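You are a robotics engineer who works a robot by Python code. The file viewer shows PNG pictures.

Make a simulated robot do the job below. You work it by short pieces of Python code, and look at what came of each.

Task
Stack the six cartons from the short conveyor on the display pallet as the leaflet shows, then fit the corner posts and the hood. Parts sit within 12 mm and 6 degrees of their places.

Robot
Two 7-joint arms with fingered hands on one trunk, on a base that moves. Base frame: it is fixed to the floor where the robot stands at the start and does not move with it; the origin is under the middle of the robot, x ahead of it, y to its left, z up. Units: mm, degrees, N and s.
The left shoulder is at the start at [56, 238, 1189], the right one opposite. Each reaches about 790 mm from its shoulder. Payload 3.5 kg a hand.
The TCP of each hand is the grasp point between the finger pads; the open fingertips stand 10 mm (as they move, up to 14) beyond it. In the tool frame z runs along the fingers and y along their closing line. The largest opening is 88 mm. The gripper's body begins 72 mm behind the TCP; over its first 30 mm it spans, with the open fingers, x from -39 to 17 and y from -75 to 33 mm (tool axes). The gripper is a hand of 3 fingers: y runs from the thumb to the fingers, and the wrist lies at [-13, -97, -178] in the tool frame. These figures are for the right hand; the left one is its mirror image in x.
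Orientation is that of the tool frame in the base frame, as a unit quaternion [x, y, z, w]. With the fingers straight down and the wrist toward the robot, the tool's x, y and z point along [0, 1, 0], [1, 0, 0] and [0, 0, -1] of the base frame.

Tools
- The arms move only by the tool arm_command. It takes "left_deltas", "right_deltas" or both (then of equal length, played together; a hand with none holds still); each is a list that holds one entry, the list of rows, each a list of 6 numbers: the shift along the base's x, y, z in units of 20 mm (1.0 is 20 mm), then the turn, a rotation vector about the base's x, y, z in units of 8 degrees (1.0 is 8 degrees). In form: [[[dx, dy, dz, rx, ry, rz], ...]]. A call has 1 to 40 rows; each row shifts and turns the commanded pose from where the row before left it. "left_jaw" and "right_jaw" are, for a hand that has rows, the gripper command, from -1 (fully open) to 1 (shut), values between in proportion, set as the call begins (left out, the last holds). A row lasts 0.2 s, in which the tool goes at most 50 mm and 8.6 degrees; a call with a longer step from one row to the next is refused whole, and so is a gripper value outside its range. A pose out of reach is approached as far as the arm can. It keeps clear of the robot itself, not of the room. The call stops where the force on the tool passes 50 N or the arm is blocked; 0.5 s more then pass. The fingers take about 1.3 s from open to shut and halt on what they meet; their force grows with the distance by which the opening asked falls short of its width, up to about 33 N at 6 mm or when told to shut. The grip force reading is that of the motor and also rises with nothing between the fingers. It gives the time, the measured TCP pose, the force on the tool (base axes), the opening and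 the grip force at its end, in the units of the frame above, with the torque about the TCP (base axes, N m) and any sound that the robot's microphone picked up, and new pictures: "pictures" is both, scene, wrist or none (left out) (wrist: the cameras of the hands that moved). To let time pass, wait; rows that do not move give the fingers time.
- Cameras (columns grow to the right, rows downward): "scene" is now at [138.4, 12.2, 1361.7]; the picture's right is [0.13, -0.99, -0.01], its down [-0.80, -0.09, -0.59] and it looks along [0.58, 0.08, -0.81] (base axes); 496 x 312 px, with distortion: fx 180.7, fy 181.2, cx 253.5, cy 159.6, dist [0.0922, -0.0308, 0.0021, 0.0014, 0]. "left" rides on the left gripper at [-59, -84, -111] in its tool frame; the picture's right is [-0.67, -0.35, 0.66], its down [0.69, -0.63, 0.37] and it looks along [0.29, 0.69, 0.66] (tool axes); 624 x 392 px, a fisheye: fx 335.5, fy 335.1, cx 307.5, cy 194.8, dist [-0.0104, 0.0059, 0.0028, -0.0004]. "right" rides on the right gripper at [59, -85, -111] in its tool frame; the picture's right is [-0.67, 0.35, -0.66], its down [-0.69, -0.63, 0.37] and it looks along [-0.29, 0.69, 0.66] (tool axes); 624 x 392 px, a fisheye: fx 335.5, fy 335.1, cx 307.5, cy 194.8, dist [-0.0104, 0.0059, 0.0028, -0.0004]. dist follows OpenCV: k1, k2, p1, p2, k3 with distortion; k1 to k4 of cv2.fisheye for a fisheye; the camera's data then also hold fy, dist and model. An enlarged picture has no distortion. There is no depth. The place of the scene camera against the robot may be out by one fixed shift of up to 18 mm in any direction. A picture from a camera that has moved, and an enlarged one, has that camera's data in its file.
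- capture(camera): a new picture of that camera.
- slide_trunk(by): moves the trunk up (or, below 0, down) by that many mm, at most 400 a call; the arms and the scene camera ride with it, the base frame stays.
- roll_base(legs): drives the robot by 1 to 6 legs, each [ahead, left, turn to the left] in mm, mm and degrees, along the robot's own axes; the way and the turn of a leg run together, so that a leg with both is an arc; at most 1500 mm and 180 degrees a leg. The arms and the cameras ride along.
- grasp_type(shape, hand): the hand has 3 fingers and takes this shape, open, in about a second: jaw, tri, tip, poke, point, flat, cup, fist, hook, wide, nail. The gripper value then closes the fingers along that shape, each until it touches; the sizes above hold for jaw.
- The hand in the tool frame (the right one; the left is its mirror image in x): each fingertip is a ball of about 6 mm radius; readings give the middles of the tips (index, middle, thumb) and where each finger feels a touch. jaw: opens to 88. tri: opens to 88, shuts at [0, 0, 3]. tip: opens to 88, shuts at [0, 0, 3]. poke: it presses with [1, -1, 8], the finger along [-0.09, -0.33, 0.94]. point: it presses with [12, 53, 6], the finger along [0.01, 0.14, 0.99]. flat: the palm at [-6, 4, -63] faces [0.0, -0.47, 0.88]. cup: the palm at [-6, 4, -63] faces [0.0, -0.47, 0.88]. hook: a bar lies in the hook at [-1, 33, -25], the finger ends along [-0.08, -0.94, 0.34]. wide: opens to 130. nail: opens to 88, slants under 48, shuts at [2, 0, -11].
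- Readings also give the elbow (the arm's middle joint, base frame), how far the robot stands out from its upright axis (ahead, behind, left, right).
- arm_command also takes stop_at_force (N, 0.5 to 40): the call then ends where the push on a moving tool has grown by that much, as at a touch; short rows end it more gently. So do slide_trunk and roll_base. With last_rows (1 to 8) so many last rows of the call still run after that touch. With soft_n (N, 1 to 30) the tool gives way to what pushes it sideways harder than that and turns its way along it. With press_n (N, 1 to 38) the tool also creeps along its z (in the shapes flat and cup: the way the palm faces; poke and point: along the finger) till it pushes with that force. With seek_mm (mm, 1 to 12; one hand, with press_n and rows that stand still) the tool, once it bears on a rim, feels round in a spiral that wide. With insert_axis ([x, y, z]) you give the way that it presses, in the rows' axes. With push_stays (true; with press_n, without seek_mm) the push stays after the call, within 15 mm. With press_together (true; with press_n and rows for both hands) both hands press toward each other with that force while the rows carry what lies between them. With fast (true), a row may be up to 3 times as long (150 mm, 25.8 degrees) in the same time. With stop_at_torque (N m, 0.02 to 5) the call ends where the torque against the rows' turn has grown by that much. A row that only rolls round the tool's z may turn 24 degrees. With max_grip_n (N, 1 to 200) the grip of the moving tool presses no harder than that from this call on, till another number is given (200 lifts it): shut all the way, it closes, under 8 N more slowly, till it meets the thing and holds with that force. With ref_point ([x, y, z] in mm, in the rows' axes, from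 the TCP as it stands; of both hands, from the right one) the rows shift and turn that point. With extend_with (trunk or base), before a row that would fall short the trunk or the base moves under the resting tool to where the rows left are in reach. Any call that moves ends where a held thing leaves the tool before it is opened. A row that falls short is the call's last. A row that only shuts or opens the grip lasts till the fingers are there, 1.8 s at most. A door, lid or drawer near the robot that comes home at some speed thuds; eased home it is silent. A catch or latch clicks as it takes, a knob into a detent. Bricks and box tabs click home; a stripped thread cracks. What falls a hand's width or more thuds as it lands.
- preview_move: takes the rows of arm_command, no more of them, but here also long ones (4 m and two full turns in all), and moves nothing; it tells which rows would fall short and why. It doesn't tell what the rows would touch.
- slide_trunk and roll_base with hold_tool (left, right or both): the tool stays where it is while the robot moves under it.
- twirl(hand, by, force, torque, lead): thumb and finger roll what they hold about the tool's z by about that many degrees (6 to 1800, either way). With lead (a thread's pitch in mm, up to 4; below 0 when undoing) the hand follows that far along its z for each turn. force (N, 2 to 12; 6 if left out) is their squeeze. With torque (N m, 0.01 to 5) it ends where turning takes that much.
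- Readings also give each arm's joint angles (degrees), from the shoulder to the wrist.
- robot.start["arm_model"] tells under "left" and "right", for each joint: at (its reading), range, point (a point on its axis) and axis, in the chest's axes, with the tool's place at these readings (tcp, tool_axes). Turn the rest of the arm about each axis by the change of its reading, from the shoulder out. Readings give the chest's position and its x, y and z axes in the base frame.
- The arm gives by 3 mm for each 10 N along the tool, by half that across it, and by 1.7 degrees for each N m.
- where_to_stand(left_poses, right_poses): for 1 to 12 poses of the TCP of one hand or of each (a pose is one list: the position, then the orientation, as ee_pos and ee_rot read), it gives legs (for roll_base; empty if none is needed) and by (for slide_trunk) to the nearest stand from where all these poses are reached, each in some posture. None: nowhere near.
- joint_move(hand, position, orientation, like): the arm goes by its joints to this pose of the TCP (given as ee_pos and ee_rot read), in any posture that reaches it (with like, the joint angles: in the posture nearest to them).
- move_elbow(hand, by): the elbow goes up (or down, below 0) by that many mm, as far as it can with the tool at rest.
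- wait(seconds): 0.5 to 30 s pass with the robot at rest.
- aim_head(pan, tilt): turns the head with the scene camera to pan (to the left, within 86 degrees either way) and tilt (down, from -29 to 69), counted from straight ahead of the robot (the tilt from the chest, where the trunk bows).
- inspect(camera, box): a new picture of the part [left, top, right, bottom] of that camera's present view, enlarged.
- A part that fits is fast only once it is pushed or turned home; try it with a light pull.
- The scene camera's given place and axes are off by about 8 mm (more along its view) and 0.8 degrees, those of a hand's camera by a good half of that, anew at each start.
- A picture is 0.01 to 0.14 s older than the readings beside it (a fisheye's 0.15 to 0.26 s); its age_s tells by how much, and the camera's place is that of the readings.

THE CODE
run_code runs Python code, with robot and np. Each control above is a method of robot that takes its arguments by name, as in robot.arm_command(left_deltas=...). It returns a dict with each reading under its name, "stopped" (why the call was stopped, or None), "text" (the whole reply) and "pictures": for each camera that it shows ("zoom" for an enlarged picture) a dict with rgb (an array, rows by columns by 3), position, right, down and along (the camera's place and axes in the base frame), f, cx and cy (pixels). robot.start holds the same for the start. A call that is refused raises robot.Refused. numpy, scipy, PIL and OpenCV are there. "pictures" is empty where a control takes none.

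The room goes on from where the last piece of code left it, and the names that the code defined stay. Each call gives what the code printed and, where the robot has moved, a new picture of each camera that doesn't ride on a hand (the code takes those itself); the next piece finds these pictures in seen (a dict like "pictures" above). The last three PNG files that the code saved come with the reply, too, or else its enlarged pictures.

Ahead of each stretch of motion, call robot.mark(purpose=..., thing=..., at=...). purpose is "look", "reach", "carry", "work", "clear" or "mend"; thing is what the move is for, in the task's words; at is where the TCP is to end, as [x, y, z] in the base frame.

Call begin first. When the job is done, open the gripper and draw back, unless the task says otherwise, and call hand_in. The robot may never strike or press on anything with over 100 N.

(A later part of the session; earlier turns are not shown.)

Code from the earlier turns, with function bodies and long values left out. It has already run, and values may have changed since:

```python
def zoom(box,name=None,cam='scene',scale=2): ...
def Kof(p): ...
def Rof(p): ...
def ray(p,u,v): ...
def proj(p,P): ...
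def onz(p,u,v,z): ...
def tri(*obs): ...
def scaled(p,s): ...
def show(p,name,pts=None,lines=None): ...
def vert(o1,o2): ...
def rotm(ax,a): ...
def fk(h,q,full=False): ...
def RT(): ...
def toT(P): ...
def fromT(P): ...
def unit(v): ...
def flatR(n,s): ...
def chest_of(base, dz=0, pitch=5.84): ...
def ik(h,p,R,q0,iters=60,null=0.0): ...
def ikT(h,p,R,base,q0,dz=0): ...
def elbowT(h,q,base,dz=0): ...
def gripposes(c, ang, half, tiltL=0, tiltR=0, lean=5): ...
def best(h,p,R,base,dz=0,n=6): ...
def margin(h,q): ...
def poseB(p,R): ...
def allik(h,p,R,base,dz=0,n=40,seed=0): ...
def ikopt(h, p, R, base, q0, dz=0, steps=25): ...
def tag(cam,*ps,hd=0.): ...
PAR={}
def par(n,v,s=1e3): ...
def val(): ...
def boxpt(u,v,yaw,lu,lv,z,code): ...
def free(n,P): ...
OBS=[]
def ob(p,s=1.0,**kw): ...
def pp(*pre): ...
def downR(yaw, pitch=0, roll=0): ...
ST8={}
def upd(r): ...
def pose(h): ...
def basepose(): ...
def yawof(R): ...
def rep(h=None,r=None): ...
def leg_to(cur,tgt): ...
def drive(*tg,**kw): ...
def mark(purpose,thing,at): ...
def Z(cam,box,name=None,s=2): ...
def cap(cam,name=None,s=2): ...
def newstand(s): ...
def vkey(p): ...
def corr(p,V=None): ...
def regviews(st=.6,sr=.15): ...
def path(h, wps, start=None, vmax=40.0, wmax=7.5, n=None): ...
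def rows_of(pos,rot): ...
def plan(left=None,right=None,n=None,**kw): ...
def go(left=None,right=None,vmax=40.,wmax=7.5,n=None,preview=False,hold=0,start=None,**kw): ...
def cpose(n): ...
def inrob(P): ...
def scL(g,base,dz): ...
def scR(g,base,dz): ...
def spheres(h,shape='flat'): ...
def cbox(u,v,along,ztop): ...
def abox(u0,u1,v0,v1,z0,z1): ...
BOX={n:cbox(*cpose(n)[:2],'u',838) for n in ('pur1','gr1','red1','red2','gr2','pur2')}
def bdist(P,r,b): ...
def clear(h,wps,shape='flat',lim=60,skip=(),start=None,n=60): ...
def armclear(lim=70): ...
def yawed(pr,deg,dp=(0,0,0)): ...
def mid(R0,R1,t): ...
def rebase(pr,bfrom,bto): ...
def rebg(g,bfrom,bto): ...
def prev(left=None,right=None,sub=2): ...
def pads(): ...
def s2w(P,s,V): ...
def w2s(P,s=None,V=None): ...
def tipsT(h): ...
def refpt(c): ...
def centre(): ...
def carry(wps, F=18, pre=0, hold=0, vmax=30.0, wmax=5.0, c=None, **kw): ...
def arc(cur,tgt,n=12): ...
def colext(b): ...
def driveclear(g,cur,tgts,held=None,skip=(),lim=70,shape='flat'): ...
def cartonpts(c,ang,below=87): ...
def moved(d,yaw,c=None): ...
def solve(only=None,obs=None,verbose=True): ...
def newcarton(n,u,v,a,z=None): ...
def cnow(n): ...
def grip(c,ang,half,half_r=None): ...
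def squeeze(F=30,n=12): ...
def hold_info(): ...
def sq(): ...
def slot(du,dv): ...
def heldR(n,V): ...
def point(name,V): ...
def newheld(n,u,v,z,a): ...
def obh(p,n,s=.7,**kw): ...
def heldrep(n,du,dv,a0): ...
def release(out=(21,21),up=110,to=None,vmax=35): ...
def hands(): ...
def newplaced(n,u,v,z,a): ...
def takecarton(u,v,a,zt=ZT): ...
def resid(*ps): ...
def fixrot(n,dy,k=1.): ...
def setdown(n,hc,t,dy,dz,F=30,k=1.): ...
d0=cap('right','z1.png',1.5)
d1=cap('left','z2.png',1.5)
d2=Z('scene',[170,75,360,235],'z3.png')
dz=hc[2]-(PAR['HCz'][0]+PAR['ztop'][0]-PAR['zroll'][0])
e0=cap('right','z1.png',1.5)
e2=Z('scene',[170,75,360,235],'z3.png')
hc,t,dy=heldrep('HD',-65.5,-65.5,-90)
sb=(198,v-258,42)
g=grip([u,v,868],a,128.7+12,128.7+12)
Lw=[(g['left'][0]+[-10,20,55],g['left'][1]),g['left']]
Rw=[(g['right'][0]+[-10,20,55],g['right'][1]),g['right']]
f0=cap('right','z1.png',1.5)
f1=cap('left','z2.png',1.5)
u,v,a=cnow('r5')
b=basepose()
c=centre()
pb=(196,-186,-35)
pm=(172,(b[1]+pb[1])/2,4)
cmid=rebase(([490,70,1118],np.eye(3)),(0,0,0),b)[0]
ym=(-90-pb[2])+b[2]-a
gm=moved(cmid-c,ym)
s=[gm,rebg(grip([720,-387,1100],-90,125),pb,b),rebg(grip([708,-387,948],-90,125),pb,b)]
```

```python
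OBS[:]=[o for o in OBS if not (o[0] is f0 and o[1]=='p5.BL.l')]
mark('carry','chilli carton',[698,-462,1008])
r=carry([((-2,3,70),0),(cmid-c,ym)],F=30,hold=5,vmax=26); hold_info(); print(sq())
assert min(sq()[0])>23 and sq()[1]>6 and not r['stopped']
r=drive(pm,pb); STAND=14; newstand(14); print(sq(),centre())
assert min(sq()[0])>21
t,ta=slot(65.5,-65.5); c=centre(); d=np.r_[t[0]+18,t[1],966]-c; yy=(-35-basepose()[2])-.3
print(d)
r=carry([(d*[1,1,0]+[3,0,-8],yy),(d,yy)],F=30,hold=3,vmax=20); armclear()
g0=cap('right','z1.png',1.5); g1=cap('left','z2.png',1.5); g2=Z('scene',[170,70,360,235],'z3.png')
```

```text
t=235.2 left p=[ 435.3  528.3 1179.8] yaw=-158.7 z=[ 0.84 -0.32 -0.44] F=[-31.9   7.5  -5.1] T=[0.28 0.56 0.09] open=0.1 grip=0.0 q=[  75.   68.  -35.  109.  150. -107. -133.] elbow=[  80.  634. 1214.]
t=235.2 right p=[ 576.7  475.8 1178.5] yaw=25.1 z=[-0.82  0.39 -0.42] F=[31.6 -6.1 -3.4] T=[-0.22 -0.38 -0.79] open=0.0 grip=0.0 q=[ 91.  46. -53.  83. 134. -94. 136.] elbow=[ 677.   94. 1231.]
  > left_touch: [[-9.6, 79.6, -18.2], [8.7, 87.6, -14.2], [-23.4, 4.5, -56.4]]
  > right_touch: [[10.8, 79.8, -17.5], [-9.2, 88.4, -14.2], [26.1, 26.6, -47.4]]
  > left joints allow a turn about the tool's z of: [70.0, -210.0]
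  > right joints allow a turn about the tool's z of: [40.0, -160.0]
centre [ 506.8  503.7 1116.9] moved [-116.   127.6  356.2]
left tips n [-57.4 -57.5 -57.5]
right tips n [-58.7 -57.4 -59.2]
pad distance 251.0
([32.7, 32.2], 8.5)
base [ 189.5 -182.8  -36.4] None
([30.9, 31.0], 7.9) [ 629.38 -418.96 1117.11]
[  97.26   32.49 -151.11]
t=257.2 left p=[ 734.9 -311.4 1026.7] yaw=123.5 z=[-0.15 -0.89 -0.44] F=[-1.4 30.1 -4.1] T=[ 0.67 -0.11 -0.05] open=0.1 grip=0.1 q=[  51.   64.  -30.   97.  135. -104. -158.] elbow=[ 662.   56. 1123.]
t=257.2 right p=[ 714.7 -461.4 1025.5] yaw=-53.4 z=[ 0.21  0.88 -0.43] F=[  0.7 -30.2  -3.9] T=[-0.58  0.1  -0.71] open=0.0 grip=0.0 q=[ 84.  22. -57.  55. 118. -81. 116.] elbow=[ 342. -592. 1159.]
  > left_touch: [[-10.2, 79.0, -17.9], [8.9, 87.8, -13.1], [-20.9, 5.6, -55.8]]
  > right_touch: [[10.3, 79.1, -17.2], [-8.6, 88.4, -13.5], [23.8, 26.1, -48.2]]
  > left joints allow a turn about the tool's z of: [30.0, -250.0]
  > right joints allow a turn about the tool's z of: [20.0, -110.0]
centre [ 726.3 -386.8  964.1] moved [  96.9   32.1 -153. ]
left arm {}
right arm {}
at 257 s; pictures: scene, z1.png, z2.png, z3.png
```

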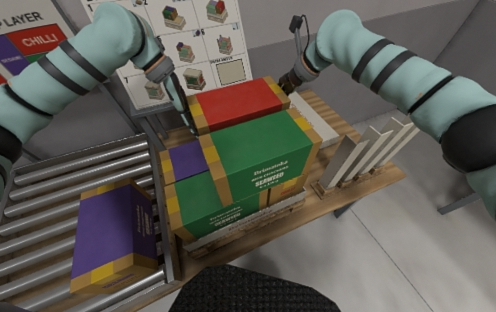

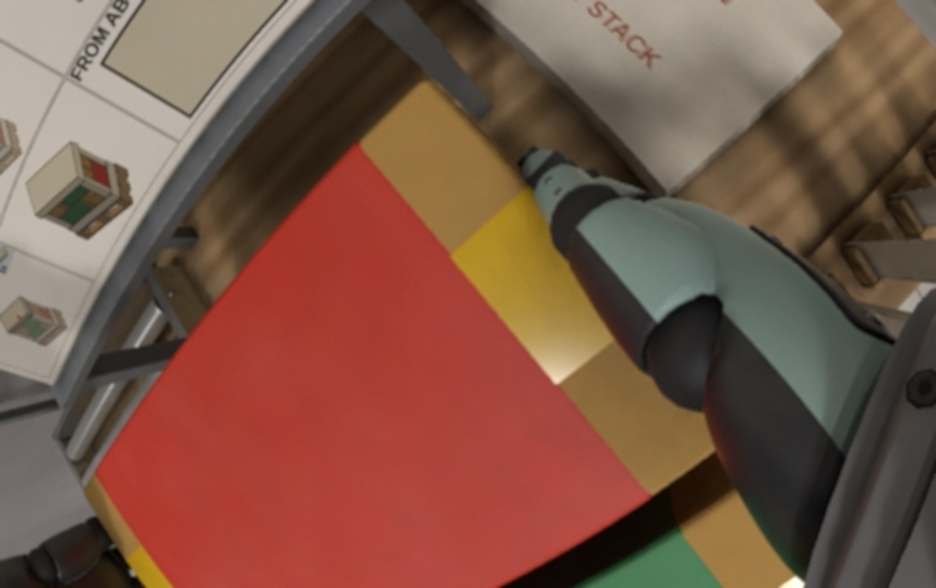

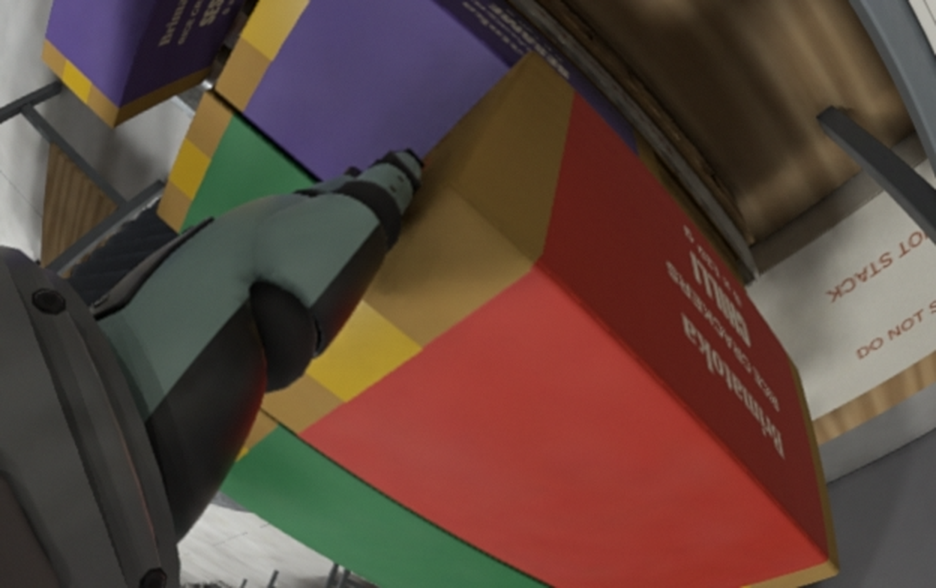

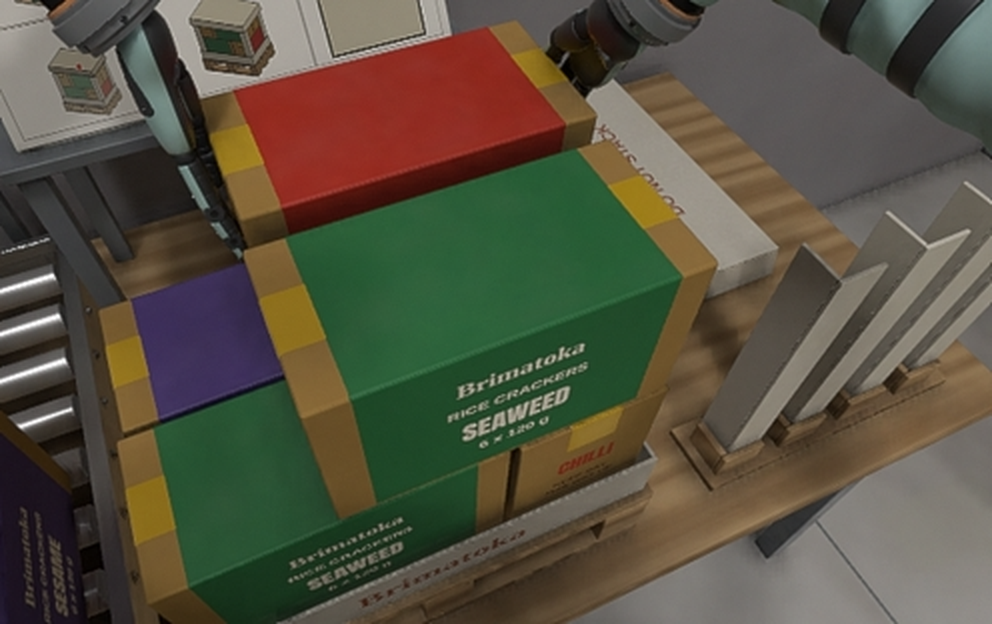

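```python
newheld('H5',726,-387,900,-90)
obh(g0,'H5',BL_l=(358,142),BR_l=(652,496),FL_l=(95,471)); obh(g0,'HD',BL_l=(679,528)); ob(g0,.8,hood_FL=(663,190),hood_FR=(843,33))
obh(g1,'H5',FL_l=(536,265),FR_l=(299,434),BL_l=(829,556),FL_lb=(575,90)); obh(g1,'HB',FL_l=(233,113)); obh(g1,'HP1',FR_l=(243,112)); ob(g1,.8,tray_BR=(760,275))
obh(g2,'H5',FL_l=(234,91),BL_l=(488,27),BR_l=(567,123),FR_l=(283,208)); obh(g2,'HD',FL_l=(288,238),BL_l=(577,149),BR_l=(683,275),FR_l=(351,401),FR_lb=(377,503),BR_lb=(636,397))
obh(g2,'HB',FL_l=(154,426),FR_l=(189,588)); obh(g2,'HP1',FL_l=(131,299),FR_l=(159,421)); ob(g2,.7,tray_FR=(657,459))
regviews(); solve(verbose=False); heldrep('HD',-65.5,-65.5,-90); hc,t,dy=heldrep('H5',65.5,-65.5,-90); resid(g0,g1,g2)
dz=hc[2]-887; print('gap',dz)
assert abs(dy)<3 and np.linalg.norm(t-hc[:2])<24 and 5<dz<30
r=setdown('H5',hc,t+[-.7,0],dy,dz+2)
if sq()[1]<4: r=squeeze(7,9)
h0=cap('right','z1.png',1.5); h2=Z('scene',[170,70,360,235],'z3.png'); h1=cap('left','z2.png',1.5)
```

```text
HDu=577.9±0.8, HDv=-384.5±0.7, HDz=888.1±0.8, HDa=-90.0±0.1, HDp=-0.0±0.1, HDr=0.0±0.1, s14u=0.1±0.9, s14v=-0.5±1.1, s14a=0.0±0.1
bottom middle [ 577.7 -384.1  888.1] target [ 577.6 -386.6] shift [-0.1 -2.5] yaw fix 0.21
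s14u=0.1±0.9, s14v=-0.5±1.1, s14a=0.0±0.1, H5u=725.9±1.0, H5v=-387.1±0.9, H5z=898.5±0.8, H5a=-89.7±0.2, H5p=0.2±0.2, H5r=1.7±0.3
bottom middle [ 725.8 -386.7  898.5] target [ 708.6 -386.2] shift [-17.2   0.6] yaw fix -0.11
right H5.BL.l [ 4. -6.]; right H5.BR.l [ 5. -5.]; right hood.FL [4. 4.]; left H5.FL.l [ 1. -7.]; 
gap 11.464477503194985
shift [-15.9   0.8  -0. ] rot [-0.22  1.73 -0.1 ]
t=259.5 left p=[ 722.  -309.6 1014.3] yaw=124.9 z=[-0.16 -0.88 -0.44] F=[-0.4 30.7  1.6] T=[ 0.91 -0.11 -0.02] open=80.7 grip=0.1 q=[  49.   64.  -30.   99.  134. -103. -157.] elbow=[ 657.   62. 1114.]
t=259.5 right p=[ 700.9 -457.8 1015. ] yaw=-55.6 z=[ 0.2   0.87 -0.44] F=[  1.  -30.7   0.5] T=[-0.79  0.08 -0.71] open=0.0 grip=0.0 q=[ 83.  24. -58.  60. 117. -81. 120.] elbow=[ 334. -602. 1150.]
  > left_touch: [[-10.3, 78.1, -16.6], [9.3, 87.1, -12.6], [-20.4, 6.0, -55.7]]
  > right_touch: [[10.0, 78.8, -17.5], [-9.8, 86.8, -13.9], [23.6, 24.3, -46.9]]
  > left joints allow a turn about the tool's z of: [30.0, -250.0]
  > right joints allow a turn about the tool's z of: [30.0, -120.0]
centre [ 711.3 -384.4  953.3] moved [-15.    2.5 -10.9]
([30.7, 30.7], -2.1) [-0.06 30.27  0.7 ] [  0.31 -30.6    1.4 ]
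t=261.8 left p=[ 721.4 -304.6 1014.5] yaw=126.3 z=[-0.17 -0.89 -0.42] F=[-1.   4.3  0.5] T=[ 0.3   0.05 -0.07] open=80.7 grip=0.0 q=[  47.   64.  -28.  100.  135. -102. -159.] elbow=[ 658.   66. 1114.]
t=261.8 right p=[ 697.4 -460.4 1015. ] yaw=-53.0 z=[ 0.19  0.89 -0.43] F=[-0.2 -6.8  1.8] T=[-0.45 -0.08 -0.14] open=80.9 grip=0.0 q=[ 82.  24. -58.  59. 119. -82. 117.] elbow=[ 329. -603. 1147.]
  > left_touch: [[-9.9, 78.3, -16.5], [9.0, 85.8, -13.6], [-20.1, 3.7, -54.4]]
  > right_touch: [[10.9, 77.7, -17.2], [-9.5, 86.9, -13.4], [29.3, 26.2, -45.0]]
  > left joints allow a turn about the tool's z of: [30.0, -200.0]
  > right joints allow a turn about the tool's z of: [30.0, -110.0]
left tips n [-54.1 -54.5 -58.3]
right tips n [-54.9 -54.6 -56.7]
pad distance 256.4
at 262 s; pictures: scene, z1.png, z3.png, z2.png
```

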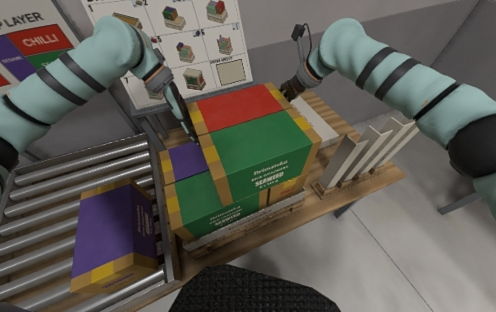

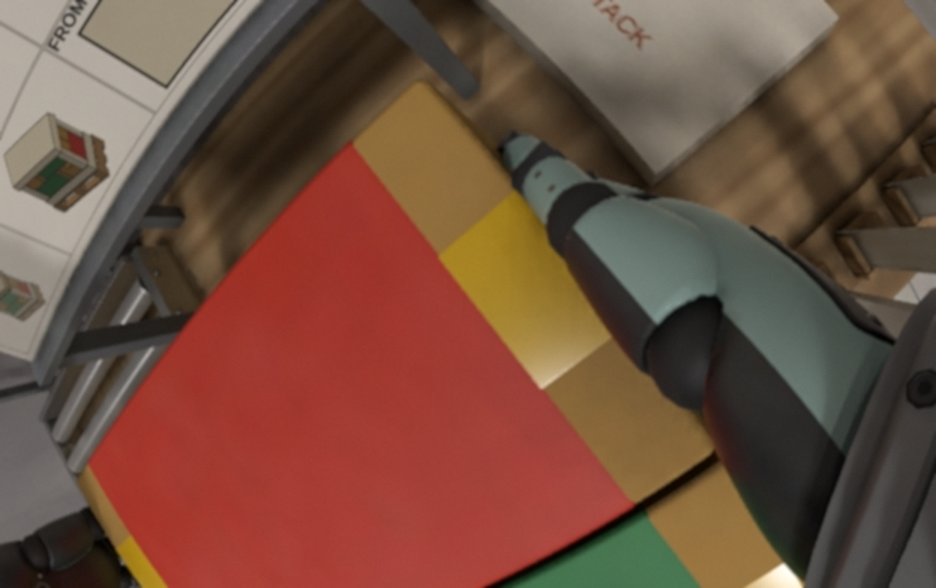

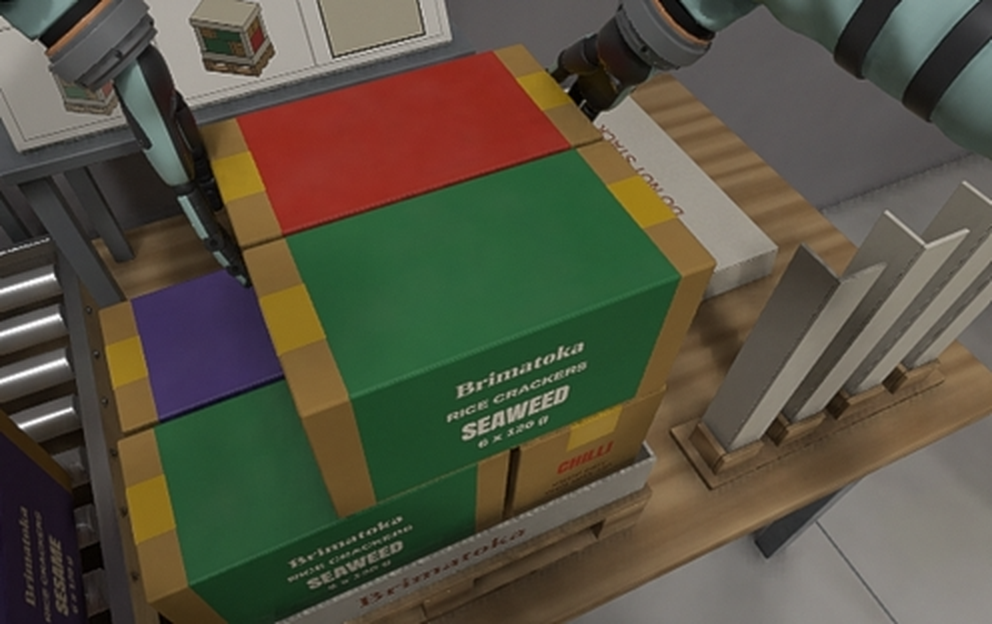

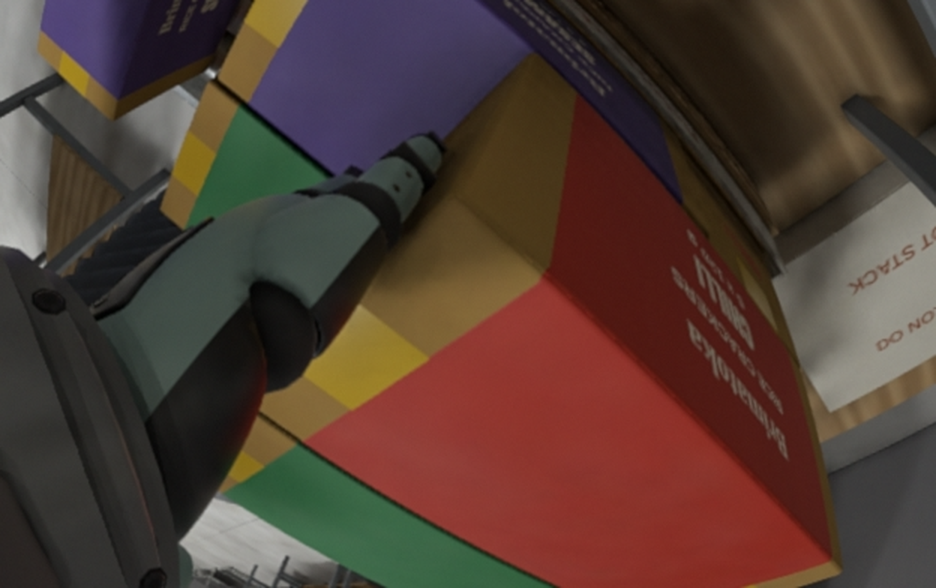

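```python
newplaced('HE',708,-387,887,-90)
obh(h0,'HE',BL_l=(352,141),BR_l=(636,506),FL_l=(88,465)); obh(h0,'HD',BL_l=(645,512))
obh(h1,'HE',FL_l=(546,273),FR_l=(303,441),BL_l=(831,556),FL_lb=(578,92)); obh(h1,'HB',FL_l=(241,103)); obh(h1,'HP1',FR_l=(249,102)); ob(h1,.8,tray_BR=(785,272))
obh(h2,'HE',FL_l=(236,116),BL_l=(491,50),BR_l=(571,146),FR_l=(282,234)); obh(h2,'HD',FL_l=(287,238),BL_l=(576,149),BR_l=(682,275),FR_l=(350,401)); obh(h2,'HB',FL_l=(154,426),FR_l=(188,588))
regviews(); solve(verbose=False); hc,t,dy=heldrep('HE',65.5,-65.5,-90); resid(h0,h1,h2)
assert np.linalg.norm(t-hc[:2])<4.5 and hc[0]<t[0]+2 and hc[1]>t[1]-2
mark('clear','chilli carton',pose('right')[0]+[0,-15,112])
r=release(out=(16,15),up=112)
BOX['E']=cbox(708,-385,'v',1026)
u,v,a=cnow('p5'); sb=(198,v-250,42); driveclear(hands(),basepose(),[sb])
mark('reach','sesame carton',[u+80,v-12,823])
r=drive(sb); STAND=15; newstand(15)
u,v,a=cnow('p5'); g=grip([u,v,868],0.3,128.7+12,128.7+12)
Lw=[(g['left'][0]+[-10,25,65],g['left'][1]),g['left']]; Rw=[(g['right'][0]+[-10,25,65],g['right'][1]),g['right']]
clear('left',Lw); clear('right',Rw); clear('right',Rw+[grip([u,v,760],0,131)['right']])
```

```text
s14u=0.5±0.8, s14v=-0.6±1.0, s14a=0.1±0.1, HEu=708.0±0.8, HEv=-383.4±0.8, HEz=889.0±0.8, HEa=-89.9±0.2, HEp=0.0±0.1, HEr=0.0±0.1
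bottom middle [ 707.2 -383.3  889. ] target [ 707.8 -386.4] shift [ 0.6 -3.1] yaw fix 0.13
scene HD.FR.l [ 1. -3.]; 
t=264.9 left p=[ 719.6 -291.5 1128. ] yaw=126.9 z=[-0.16 -0.9  -0.41] F=[0.1 0.7 0.3] T=[ 0.02 -0.02  0.02] open=80.7 grip=0.2 q=[  60.   72.  -28.   99.  151. -110. -150.] elbow=[ 663.   73. 1178.]
t=264.9 right p=[ 696.2 -475.5 1126.4] yaw=-52.0 z=[ 0.18  0.89 -0.41] F=[ 0.6 -1.4  0.9] T=[-0.01  0.   -0.02] open=0.1 grip=0.1 q=[ 93.  27. -54.  55. 130. -94. 122.] elbow=[ 337. -605. 1212.]
  > left joints allow a turn about the tool's z of: [60.0, -20.0]
  > right joints allow a turn about the tool's z of: [20.0, -120.0]
off target {'left': array([-1.8, -2.9,  1.5]), 'right': array([-1.3, -0.1, -0.6])}
left {'D': 55, 'E': 35}
right {'E': 23}
column reaches u 395
base [ 199.2 -207.3   43.2] None
left clearance {'p3': 27}
right clearance {'p3': 27}
right clearance {'conv': 40, 'stand': 33, 'leaf1': 57, 'p3': 4}
at 269 s; pictures: scene
```

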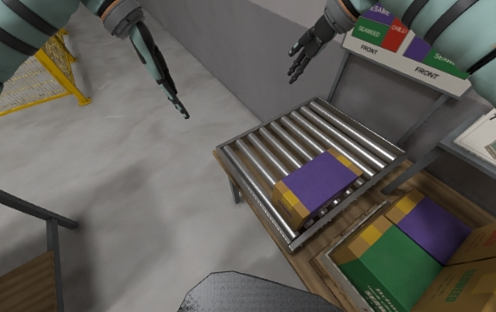

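```python
rep()
def swivel_scan(h,pr,base,q0,dz=0):
    c,Rc=chest_of(base,dz); pc=Rc.T@(pr[0]-c); Rr=Rc.T@pr[1]; q,e=ik(h,pc,Rr,q0); out=[]
    if e>1: print('no',e); return
    for sg in (1,-1):
        qq=q.copy(); last=None
        for k in range(14):
            pp_,RR,pts,axs=fk(h,qq,True); J=np.r_[np.cross(axs,pp_-pts).T,200*axs.T]; nv=np.linalg.svd(J)[2][-1]
            nv=nv*(sg if last is None else np.sign(nv@last)); last=nv
            P=c+pts@Rc.T; A=np.r_[np.linspace(P[1],P[3],8),np.linspace(P[3],P[5],8)]
            if k%2==0: out.append((P[3].round(0),qq.round(0),{n:round(float(bdist(A,48,b))) for n,b in BOX.items() if bdist(A,48,b)<60}))
            qq,e=ik(h,pc,Rr,qq+12*nv,10)
            if e>1: break
    for o in sorted(out,key=lambda x:x[0][2]): print(*o)
swivel_scan('right',grip([u,v,760],0,128.7)['right'],basepose(),[55,36,-45,48,123,-90,70])
```

```text
t=268.8 left p=[ 402.2  292.3 1127.5] yaw=-153.9 z=[ 0.85 -0.33 -0.41] F=[ 1.2 -0.   0.1] T=[-0.03  0.03  0.  ] open=80.7 grip=0.1 q=[  60.   72.  -28.   99.  151. -110. -150.] elbow=[  35.  305. 1176.]
t=268.8 right p=[ 578.7  235.6 1125.9] yaw=27.4 z=[-0.85  0.34 -0.41] F=[ 0.   0.3 -0.2] T=[-0.03 -0.02 -0.01] open=0.1 grip=0.0 q=[ 93.  27. -54.  55. 130. -94. 122.] elbow=[ 641. -145. 1209.]
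[ 581. -209.  981.] [  48.    9.   22.   51.   77. -128.   78.] {'stand': 36, 'A': 38, 'B': 43, 'D': -28, 'E': 28}
[ 601. -235.  984.] [  46.   17.    6.   51.   90. -120.   79.] {'stand': 36, 'A': 39, 'B': 47, 'D': -40, 'E': 1}
[ 566. -183.  988.] [  51.    3.   39.   51.   63. -133.   74.] {'stand': 36, 'A': 43, 'B': 47, 'D': -11, 'E': 54}
[ 622. -256.  996.] [  46.   24.  -11.   51.  101. -110.   78.] {'stand': 36, 'A': 42, 'B': 57, 'D': -49, 'E': -25}
[ 557. -159. 1000.] [  56.   -2.   55.   52.   48. -134.   67.] {'stand': 36, 'A': 51, 'B': 56, 'D': 9}
[ 642. -270. 1015.] [ 49.  32. -28.  51. 112. -99.  75.] {'stand': 36, 'A': 46, 'D': -47, 'E': -45}
[ 660. -277. 1039.] [ 53.  37. -45.  52. 123. -89.  71.] {'stand': 36, 'A': 53, 'D': -24, 'E': -36}
[ 660. -277. 1039.] [ 53.  37. -45.  52. 123. -89.  71.] {'stand': 36, 'A': 53, 'D': -24, 'E': -36}
[ 674. -277. 1065.] [ 59.  42. -62.  52. 135. -80.  66.] {'stand': 36, 'A': 60, 'D': 4, 'E': -20}
[ 682. -270. 1091.] [ 65.  44. -78.  52. 147. -72.  59.] {'stand': 36, 'D': 30, 'E': 2}
[ 687. -257. 1114.] [ 72.  44. -94.  52. 161. -67.  52.] {'stand': 36, 'D': 52, 'E': 25}
[ 687. -257. 1114.] [ 72.  44. -94.  52. 161. -67.  52.] {'stand': 36, 'D': 52, 'E': 25}
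[ 687. -257. 1114.] [ 72.  44. -94.  52. 161. -67.  52.] {'stand': 36, 'D': 52, 'E': 25}
[ 687. -257. 1114.] [ 72.  44. -94.  52. 161. -67.  52.] {'stand': 36, 'D': 52, 'E': 25}
at 269 s; pictures: none, as the robot has not moved
```

```python
def armdist(h,q,base,dz=0):
    c,Rc=chest_of(base,dz); P=c+fk(h,q,True)[2]@Rc.T; A=np.r_[np.linspace(P[1],P[3],8),np.linspace(P[3],P[5],8)]
    d={n:round(float(bdist(A,48,b))) for n,b in BOX.items()}; k=min(d,key=d.get); return P[3].round(0),k,d[k]
for TR in (25,15):
  for v0,hd in ((-140,40),(-100,35),(-60,30),(-60,38),(-20,30),(20,25)):
    base=(200,v0,hd); g=grip([u,v,760],0,128.7); s=''
    for j3 in (-45,-70):
        q,e=ikT('right',*g['right'],base,[55 if j3>-50 else 62,38,j3,48,123 if j3>-50 else 140,-85,70]); s+=f' | e={e:.0f} el={q[3]:.0f} J5={q[4]:.0f} {armdist("right",q,base)}'
    ql,el=ikT('left',*g['left'],base,[42,28,-55,102,72,-75,-130])
    print(TR,base,s,'L',round(el),round(margin('left',ql)))
TR=25
```

```text
25 (200, -140, 40)  | e=0 el=62 J5=125 (array([ 660., -278., 1038.]), 'E', -37) | e=0 el=63 J5=137 (array([ 678., -275., 1076.]), 'E', -11) L 0 36
25 (200, -100, 35)  | e=0 el=62 J5=126 (array([ 646., -268., 1037.]), 'E', -37) | e=0 el=62 J5=138 (array([ 665., -266., 1075.]), 'E', -9) L 0 32
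25 (200, -60, 30)  | e=0 el=60 J5=127 (array([ 631., -254., 1037.]), 'D', -34) | e=0 el=61 J5=138 (array([ 649., -255., 1073.]), 'E', -3) L 0 30
25 (200, -60, 38)  | e=0 el=72 J5=128 (array([ 651., -270., 1042.]), 'E', -32) | e=0 el=72 J5=138 (array([ 672., -266., 1085.]), 'E', -1) L 0 36
25 (200, -20, 30)  | e=0 el=66 J5=128 (array([ 627., -250., 1039.]), 'D', -31) | e=0 el=66 J5=139 (array([ 646., -250., 1078.]), 'E', 2) L 0 32
25 (200, 20, 25)  | e=0 el=63 J5=129 (array([ 609., -231., 1039.]), 'D', -17) | e=0 el=63 J5=140 (array([ 628., -233., 1076.]), 'D', 10) L 0 32
15 (200, -140, 40)  | e=0 el=59 J5=126 (array([ 666., -251., 1053.]), 'E', -20) | e=0 el=59 J5=138 (array([ 682., -246., 1090.]), 'E', 17) L 0 36
15 (200, -100, 35)  | e=0 el=59 J5=126 (array([ 654., -242., 1052.]), 'E', -18) | e=0 el=59 J5=138 (array([ 670., -239., 1089.]), 'E', 17) L 0 32
15 (200, -60, 30)  | e=0 el=58 J5=127 (array([ 640., -231., 1052.]), 'E', -11) | e=0 el=58 J5=138 (array([ 655., -229., 1088.]), 'E', 20) L 0 30
15 (200, -60, 38)  | e=0 el=70 J5=128 (array([ 662., -247., 1056.]), 'E', -16) | e=0 el=71 J5=137 (array([ 680., -241., 1099.]), 'E', 26) L 0 36
15 (200, -20, 30)  | e=0 el=65 J5=128 (array([ 638., -229., 1053.]), 'E', -9) | e=0 el=65 J5=138 (array([ 655., -226., 1092.]), 'E', 25) L 0 32
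15 (200, 20, 25)  | e=0 el=62 J5=128 (array([ 621., -213., 1053.]), 'D', 6) | e=0 el=63 J5=138 (array([ 637., -212., 1090.]), 'E', 31) L 0 32
at 269 s; pictures: none, as the robot has not moved
```

```python
for TR in (25,15):
 for dz in (100,160):
  for v0,hd in ((-100,42),(-60,38),(-20,35)):
    base=(200,v0,hd); g=grip([u,v,760],0,128.7); s=''
    for j3 in (-45,-65):
        q,e=ikT('right',*g['right'],base,[45 if j3>-50 else 52,38,j3,48,115 if j3>-50 else 130,-85,70],dz); s+=f' | e={e:.0f} el={q[3]:.0f} J3={q[2]:.0f} {armdist("right",q,base,dz)}'
    ql,el=ikT('left',*g['left'],base,[32,28,-55,85,72,-65,-130],dz)
    print(TR,dz,base,s,'L',round(el),round(margin('left',ql)))
TR=25
```

```text
25 100 (200, -100, 42)  | e=0 el=48 J3=-40 (array([ 635., -229., 1095.]), 'E', 25) | e=0 el=48 J3=-56 (array([ 650., -228., 1115.]), 'stand', 36) L 0 36
25 100 (200, -60, 38)  | e=0 el=48 J3=-41 (array([ 625., -218., 1095.]), 'E', 32) | e=0 el=48 J3=-56 (array([ 640., -218., 1115.]), 'stand', 36) L 0 34
25 100 (200, -20, 35)  | e=0 el=49 J3=-41 (array([ 616., -206., 1095.]), 'stand', 36) | e=0 el=49 J3=-57 (array([ 632., -207., 1116.]), 'stand', 36) L 0 31
25 160 (200, -100, 42)  | e=6 el=5 J3=-38 (array([ 612., -128., 1159.]), 'stand', 42) | e=7 el=5 J3=-56 (array([ 608., -128., 1156.]), 'stand', 42) L 0 32
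25 160 (200, -60, 38)  | e=6 el=6 J3=-39 (array([ 608., -116., 1159.]), 'stand', 42) | e=6 el=6 J3=-57 (array([ 605., -117., 1155.]), 'stand', 42) L 0 30
25 160 (200, -20, 35)  | e=3 el=8 J3=-41 (array([ 606., -108., 1156.]), 'stand', 40) | e=3 el=8 J3=-57 (array([ 604., -108., 1154.]), 'stand', 40) L 0 28
15 100 (200, -100, 42)  | e=0 el=46 J3=-45 (array([ 643., -207., 1107.]), 'E', 47) | e=0 el=46 J3=-62 (array([ 657., -205., 1127.]), 'stand', 52) L 0 36
15 100 (200, -60, 38)  | e=0 el=47 J3=-46 (array([ 634., -199., 1106.]), 'stand', 52) | e=0 el=48 J3=-62 (array([ 648., -197., 1127.]), 'stand', 52) L 0 34
15 100 (200, -20, 35)  | e=0 el=49 J3=-46 (array([ 626., -190., 1106.]), 'stand', 52) | e=0 el=50 J3=-62 (array([ 641., -189., 1128.]), 'stand', 52) L 0 31
15 160 (200, -100, 42)  | e=8 el=18 J3=-44 (array([ 617., -143., 1157.]), 'stand', 58) | e=8 el=18 J3=-63 (array([ 621., -144., 1161.]), 'stand', 57) L 0 32
15 160 (200, -60, 38)  | e=4 el=15 J3=-46 (array([ 611., -124., 1159.]), 'stand', 56) | e=4 el=16 J3=-63 (array([ 614., -124., 1161.]), 'stand', 56) L 0 30
15 160 (200, -20, 35)  | e=2 el=11 J3=-46 (array([ 607.,  -98., 1161.]), 'stand', 54) | e=2 el=11 J3=-61 (array([ 607.,  -98., 1161.]), 'stand', 54) L 0 28
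at 269 s; pictures: none, as the robot has not moved
```

```python
TR=18
r=drive((200,-50,38)); STAND=16; newstand(16)
r=upd(robot.slide_trunk(by=100)); print(r['stopped'],ST8['chest position'],ST8['chest axes'])
u,v,a=cnow('p5'); g=grip([u,v,880],0.3,128.7+12,128.7+12)
Lw=[(g['left'][0]+[-10,25,65],g['left'][1]),g['left']]; Rw=[(g['right'][0]+[-10,25,65],g['right'][1]),g['right']]
clear('left',Lw); clear('right',Rw)
gg=grip([u,v,760],0.3,128.7); prev(Lw+[gg['left']],Rw+[gg['right']])
r=go(left=Lw,right=Rw); pads(); armclear(120)
i0=cap('right','z1.png',1.5); i1=cap('left','z2.png',1.5)
```

```text
base [201.9 -49.1  37.7] None
None [198.3, 7.1, 1285.5] [[0.5327, 0.8459, -0.0284], [-0.8462, 0.5328, -0.0014], [0.0139, 0.0247, 0.9996]]
left clearance {'p3': 38}
right clearance {'p3': 37}
every row is in reach
t=276.8 left p=[529.8  56.7 945.6] yaw=-145.0 z=[ 0.9  -0.14 -0.42] F=[ 0.2 -0.2 -0.1] T=[ 0.01 -0.03  0.01] open=80.7 grip=0.0 q=[  36.   15.  -65.  110.   57.  -88. -102.] elbow=[ 204.  289. 1051.]
  > left joints allow a turn about the tool's z of: [210.0, -140.0]
  > right joints allow a turn about the tool's z of: [60.0, -70.0]
t=276.8 right p=[714.9  33.7 948.4] yaw=32.1 z=[-0.9   0.13 -0.42] F=[ 0.1 -0.1  0.8] T=[ 0.02  0.02 -0.02] open=0.1 grip=0.0 q=[  42.   45.  -35.   64.  124. -109.   81.] elbow=[ 637. -239. 1143.]
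  > left joints allow a turn about the tool's z of: [210.0, -140.0]
  > right joints allow a turn about the tool's z of: [60.0, -70.0]
left pad [481.6  33.  881.3] tips [[475.4, 44.3, 882.7], [480.1, 23.2, 881.4], [472.1, 79.4, 909.5]]
right pad [763.2  54.9 883.3] tips [[770.7, 63.0, 890.9], [768.7, 47.7, 876.0], [770.0, 73.5, 935.0]]
left arm {}
right arm {'leaf1': 103, 'leaf2': 99, 'D': 72, 'E': 70}
at 277 s; pictures: scene, z1.png, z2.png
```

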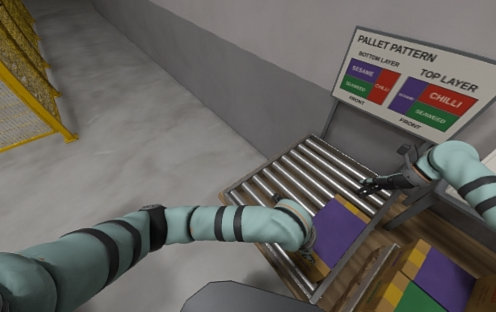

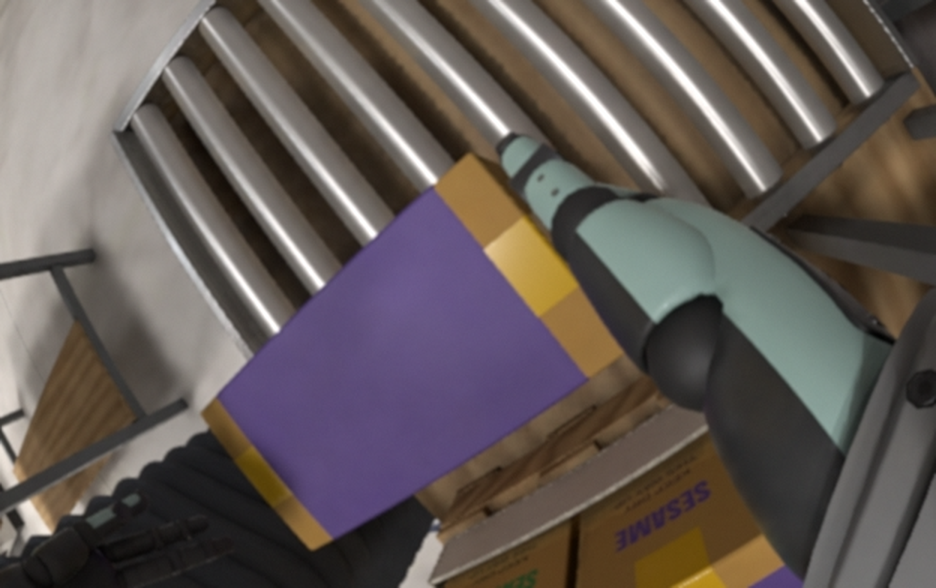

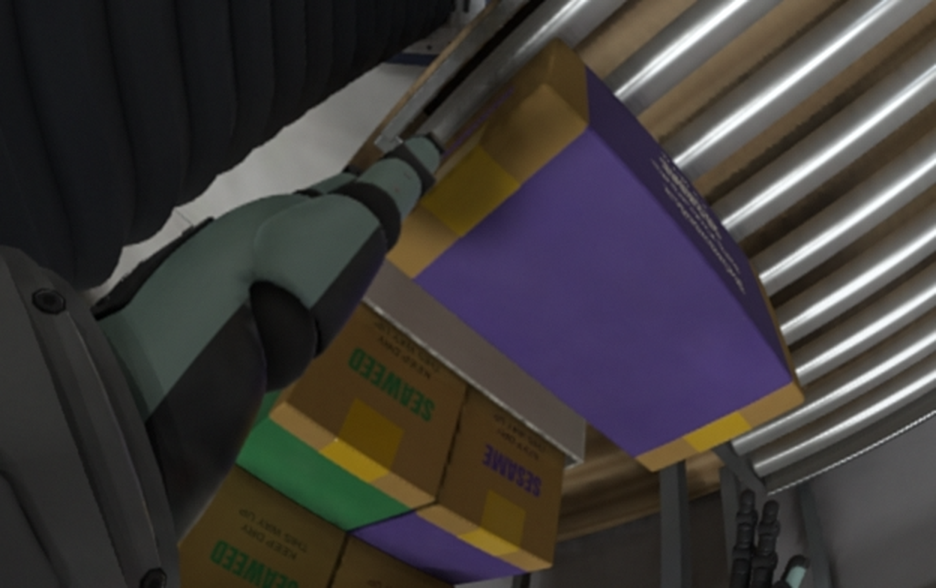

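```python
newcarton('p6',622,45,0)
ob(i0,.6,p6_BL_l=(433,185),p6_BR_l=(589,379),p6_FL_l=(217,398),p6_FR_l=(333,540),tray_FL=(431,585))
ob(i1,.6,p6_FL_l=(590,126),p6_FR_l=(413,279),p6_BL_l=(796,380),p6_BR_l=(635,460),tray_BL=(584,462)); obh(i1,'HB',FL_l=(416,509),FR_l=(269,416))
regviews(); solve(verbose=False); pp('s16','p6'); u,v,a=cnow('p6'); print(u,v,a); resid(i0,i1)
def chestT(): return toT(ST8['chest position']), RT().T@np.array(ST8['chest axes']).T
c_,Rc_=chestT(); gg=grip([u,v,760],a,128.7)['right']; q,e=ik('right',Rc_.T@(gg[0]-c_),Rc_.T@gg[1],ST8['right_joint angles'])
P=c_+fk('right',q,True)[2]@Rc_.T; A=np.r_[np.linspace(P[1],P[3],8),np.linspace(P[3],P[5],8)]; dd={n:round(float(bdist(A,48,b))) for n,b in BOX.items() if bdist(A,48,b)<90}; print(q.round(0),e,P[3],dd)
assert min(dd.values())>25 and e<1
r=takecarton(u,v,a); BOX.pop('p3'); armclear(90)
b=basepose(); c=centre(); pb=(200,b[1]-225,38)
cmid=np.array([630,c[1],975]); gm=moved(cmid-c,0); driveclear(gm,b,[pb],held=cartonpts(cmid,0,63))
s=[gm,rebg(grip([643,-175,970],0,125),pb,b),rebg(grip([643,-190,948],0,125),pb,b)]
prev([x['left'] for x in s],[x['right'] for x in s])
```

```text
s16u=0.1±1.0, s16v=0.7±1.3, s16a=-0.0±0.1, p6u=622.9±0.9, p6v=44.9±0.8, p6a=0.5±0.2
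622.7753770468305 44.47109224071152 0.48980115629995374
left p6.BR.l [ 1. -3.]; 
[ 43.  29. -33.  33. 110. -97.  55.] 0.04135233883546226 [ 607.35 -170.92 1106.27] {'stand': 46, 'leaf1': 71, 'A': 89, 'D': 72, 'E': 75}
t=278.9 left p=[542.2  54.1 824.8] yaw=-145.0 z=[ 0.9  -0.14 -0.41] F=[-2.6 -0.2  1.5] T=[-0.08  0.23 -0.08] open=80.7 grip=0.1 q=[  32.   11.  -72.   88.   44.  -62. -118.] elbow=[ 193.  266. 1034.]
  > left_touch: [-, [9.9, 85.8, -11.1], -]
  > right_touch: [[10.1, 80.0, -15.7], [-9.2, 86.8, -11.9], -]
  > left joints allow a turn about the tool's z of: [120.0, -140.0]
  > right joints allow a turn about the tool's z of: [20.0, -20.0]
t=278.9 right p=[705.6  36.6 823.7] yaw=32.8 z=[-0.9   0.13 -0.42] F=[ 3.2 -0.2  0.8] T=[ 0.04 -0.22 -0.07] open=0.1 grip=0.0 q=[ 42.  30. -35.  34. 111. -96.  56.] elbow=[ 609. -172. 1110.]
  > left_touch: [-, [9.9, 85.8, -11.1], -]
  > right_touch: [[10.1, 80.0, -15.7], [-9.2, 86.8, -11.9], -]
  > left joints allow a turn about the tool's z of: [120.0, -140.0]
  > right joints allow a turn about the tool's z of: [20.0, -20.0]
t=282.0 left p=[549.9  52.7 824. ] yaw=-145.4 z=[ 0.89 -0.13 -0.43] F=[-32.3   0.5  -1. ] T=[-0.06  0.49  0.3 ] open=0.0 grip=0.1 q=[  33.   10.  -72.   86.   45.  -62. -117.] elbow=[ 201.  259. 1035.]
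t=282.0 right p=[698.8  36.2 827.3] yaw=29.7 z=[-0.89  0.15 -0.44] F=[32.3 -0.5 -5.3] T=[-0.01 -0.62 -0.82] open=0.1 grip=0.0 q=[ 39.  32. -35.  44. 110. -94.  61.] elbow=[ 605. -198. 1100.]
  > left_touch: [[-10.0, 79.3, -18.4], [9.0, 89.5, -13.2], [-19.7, 4.3, -55.5]]
  > right_touch: [[9.9, 80.5, -18.1], [-9.3, 87.2, -13.6], [26.6, 24.4, -45.3]]
  > left joints allow a turn about the tool's z of: [150.0, -130.0]
  > right joints allow a turn about the tool's z of: [30.0, -40.0]
left tips n [-59.  -58.7 -58.3]
right tips n [-56.6 -57.3 -56.8]
pad distance 249.1
left arm {}
right arm {'stand': 56, 'leaf1': 79, 'A': 87, 'D': 47, 'E': 51}
left {'D': 50}
right {'E': 49}
held {'A': 25, 'B': 25, 'D': 15, 'E': 13}
column reaches u 400
every row is in reach
at 282 s; pictures: scene
```

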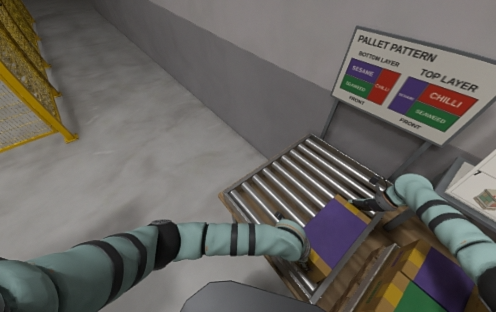

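```python
pb=(200,b[1]-200,38)
s=[gm,rebg(grip([643,-175,970],0,125),pb,b),rebg(grip([643,-190,948],0,125),pb,b)]
prev([x['left'] for x in s],[x['right'] for x in s])
mark('carry','sesame carton',[718,-199,1012])
r=carry([((0,0,90),0),(cmid-c+[0,0,3],0)],F=30,hold=4,vmax=26); hold_info(); print(sq())
assert min(sq()[0])>23 and sq()[1]>6 and not r['stopped']
r=drive(pb); STAND=17; newstand(17); print(sq(),centre())
assert min(sq()[0])>21
r=upd(robot.aim_head(pan=-20,tilt=58))
t,ta=slot(0,131.3); c=centre(); d=np.r_[t[0],t[1]+15,964]-c; yy=(b[2]-basepose()[2])-a+.6
r=carry([(d,yy)],F=30,hold=3,vmax=14); armclear()
j0=cap('right','z1.png',1.5); j1=cap('left','z2.png',1.5); j2=Z('scene',[150,70,370,240],'z3.png')
```

```text
every row is in reach
t=285.8 left p=[ 555.5   51.5 1039.4] yaw=-145.5 z=[ 0.89 -0.14 -0.43] F=[-30.2  -0.3  -3.8] T=[-0.02  0.55  0.22] open=80.6 grip=0.0 q=[ 53.  14. -62. 114.  74. -98. -88.] elbow=[ 269.  310. 1113.]
t=285.8 right p=[ 704.2   35.8 1042.2] yaw=29.8 z=[-0.89  0.15 -0.44] F=[30.4 -0.2 -3.3] T=[ 0.01 -0.65 -0.68] open=0.1 grip=0.1 q=[  46.   55.  -37.   80.  134. -111.   96.] elbow=[ 654. -271. 1192.]
  > left_touch: [[-10.5, 79.3, -17.8], [8.3, 87.8, -14.3], [-18.6, 4.5, -55.9]]
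  > right_touch: [[8.8, 80.2, -18.1], [-10.9, 87.9, -14.7], [25.7, 27.5, -45.8]]
  > left joints allow a turn about the tool's z of: [180.0, -130.0]
  > right joints allow a turn about the tool's z of: [50.0, -90.0]
centre [630.2  41.7 977.1] moved [  5.3  -0.8 215.4]
left tips n [-56.6 -57.4 -56.6]
right tips n [-56.3 -57.5 -57.1]
pad distance 249.5
([30.2, 30.4], 7.1)
base [ 202.3 -255.4   38.2] None
([29.8, 28.9], 7.6) [ 628.6  -159.25  977.89]
t=291.7 left p=[ 567.1 -165.3 1027.2] yaw=-146.7 z=[ 0.89 -0.14 -0.44] F=[-29.6  -0.3  -3.8] T=[0.16 0.7  0.09] open=80.6 grip=0.1 q=[ 53.  10. -63. 108.  72. -96. -90.] elbow=[ 278.   94. 1113.]
t=291.7 right p=[ 716.4 -182.3 1030. ] yaw=29.1 z=[-0.88  0.15 -0.45] F=[29.1  0.7 -5.5] T=[-0.16 -0.87 -0.68] open=0.0 grip=0.1 q=[  44.   56.  -36.   78.  134. -111.   92.] elbow=[ 654. -477. 1188.]
  > left_touch: [[-8.9, 78.7, -17.6], [9.5, 88.0, -13.3], [-21.1, 5.3, -56.6]]
  > right_touch: [[9.2, 78.7, -18.2], [-8.1, 87.9, -13.9], [25.9, 26.4, -46.3]]
  > left joints allow a turn about the tool's z of: [170.0, -130.0]
  > right joints allow a turn about the tool's z of: [50.0, -90.0]
centre [ 642.  -175.6  964.9] moved [ 13.7 -18.6 -11.5]
left arm {}
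right arm {}
at 292 s; pictures: scene, z1.png, z2.png, z3.png
```

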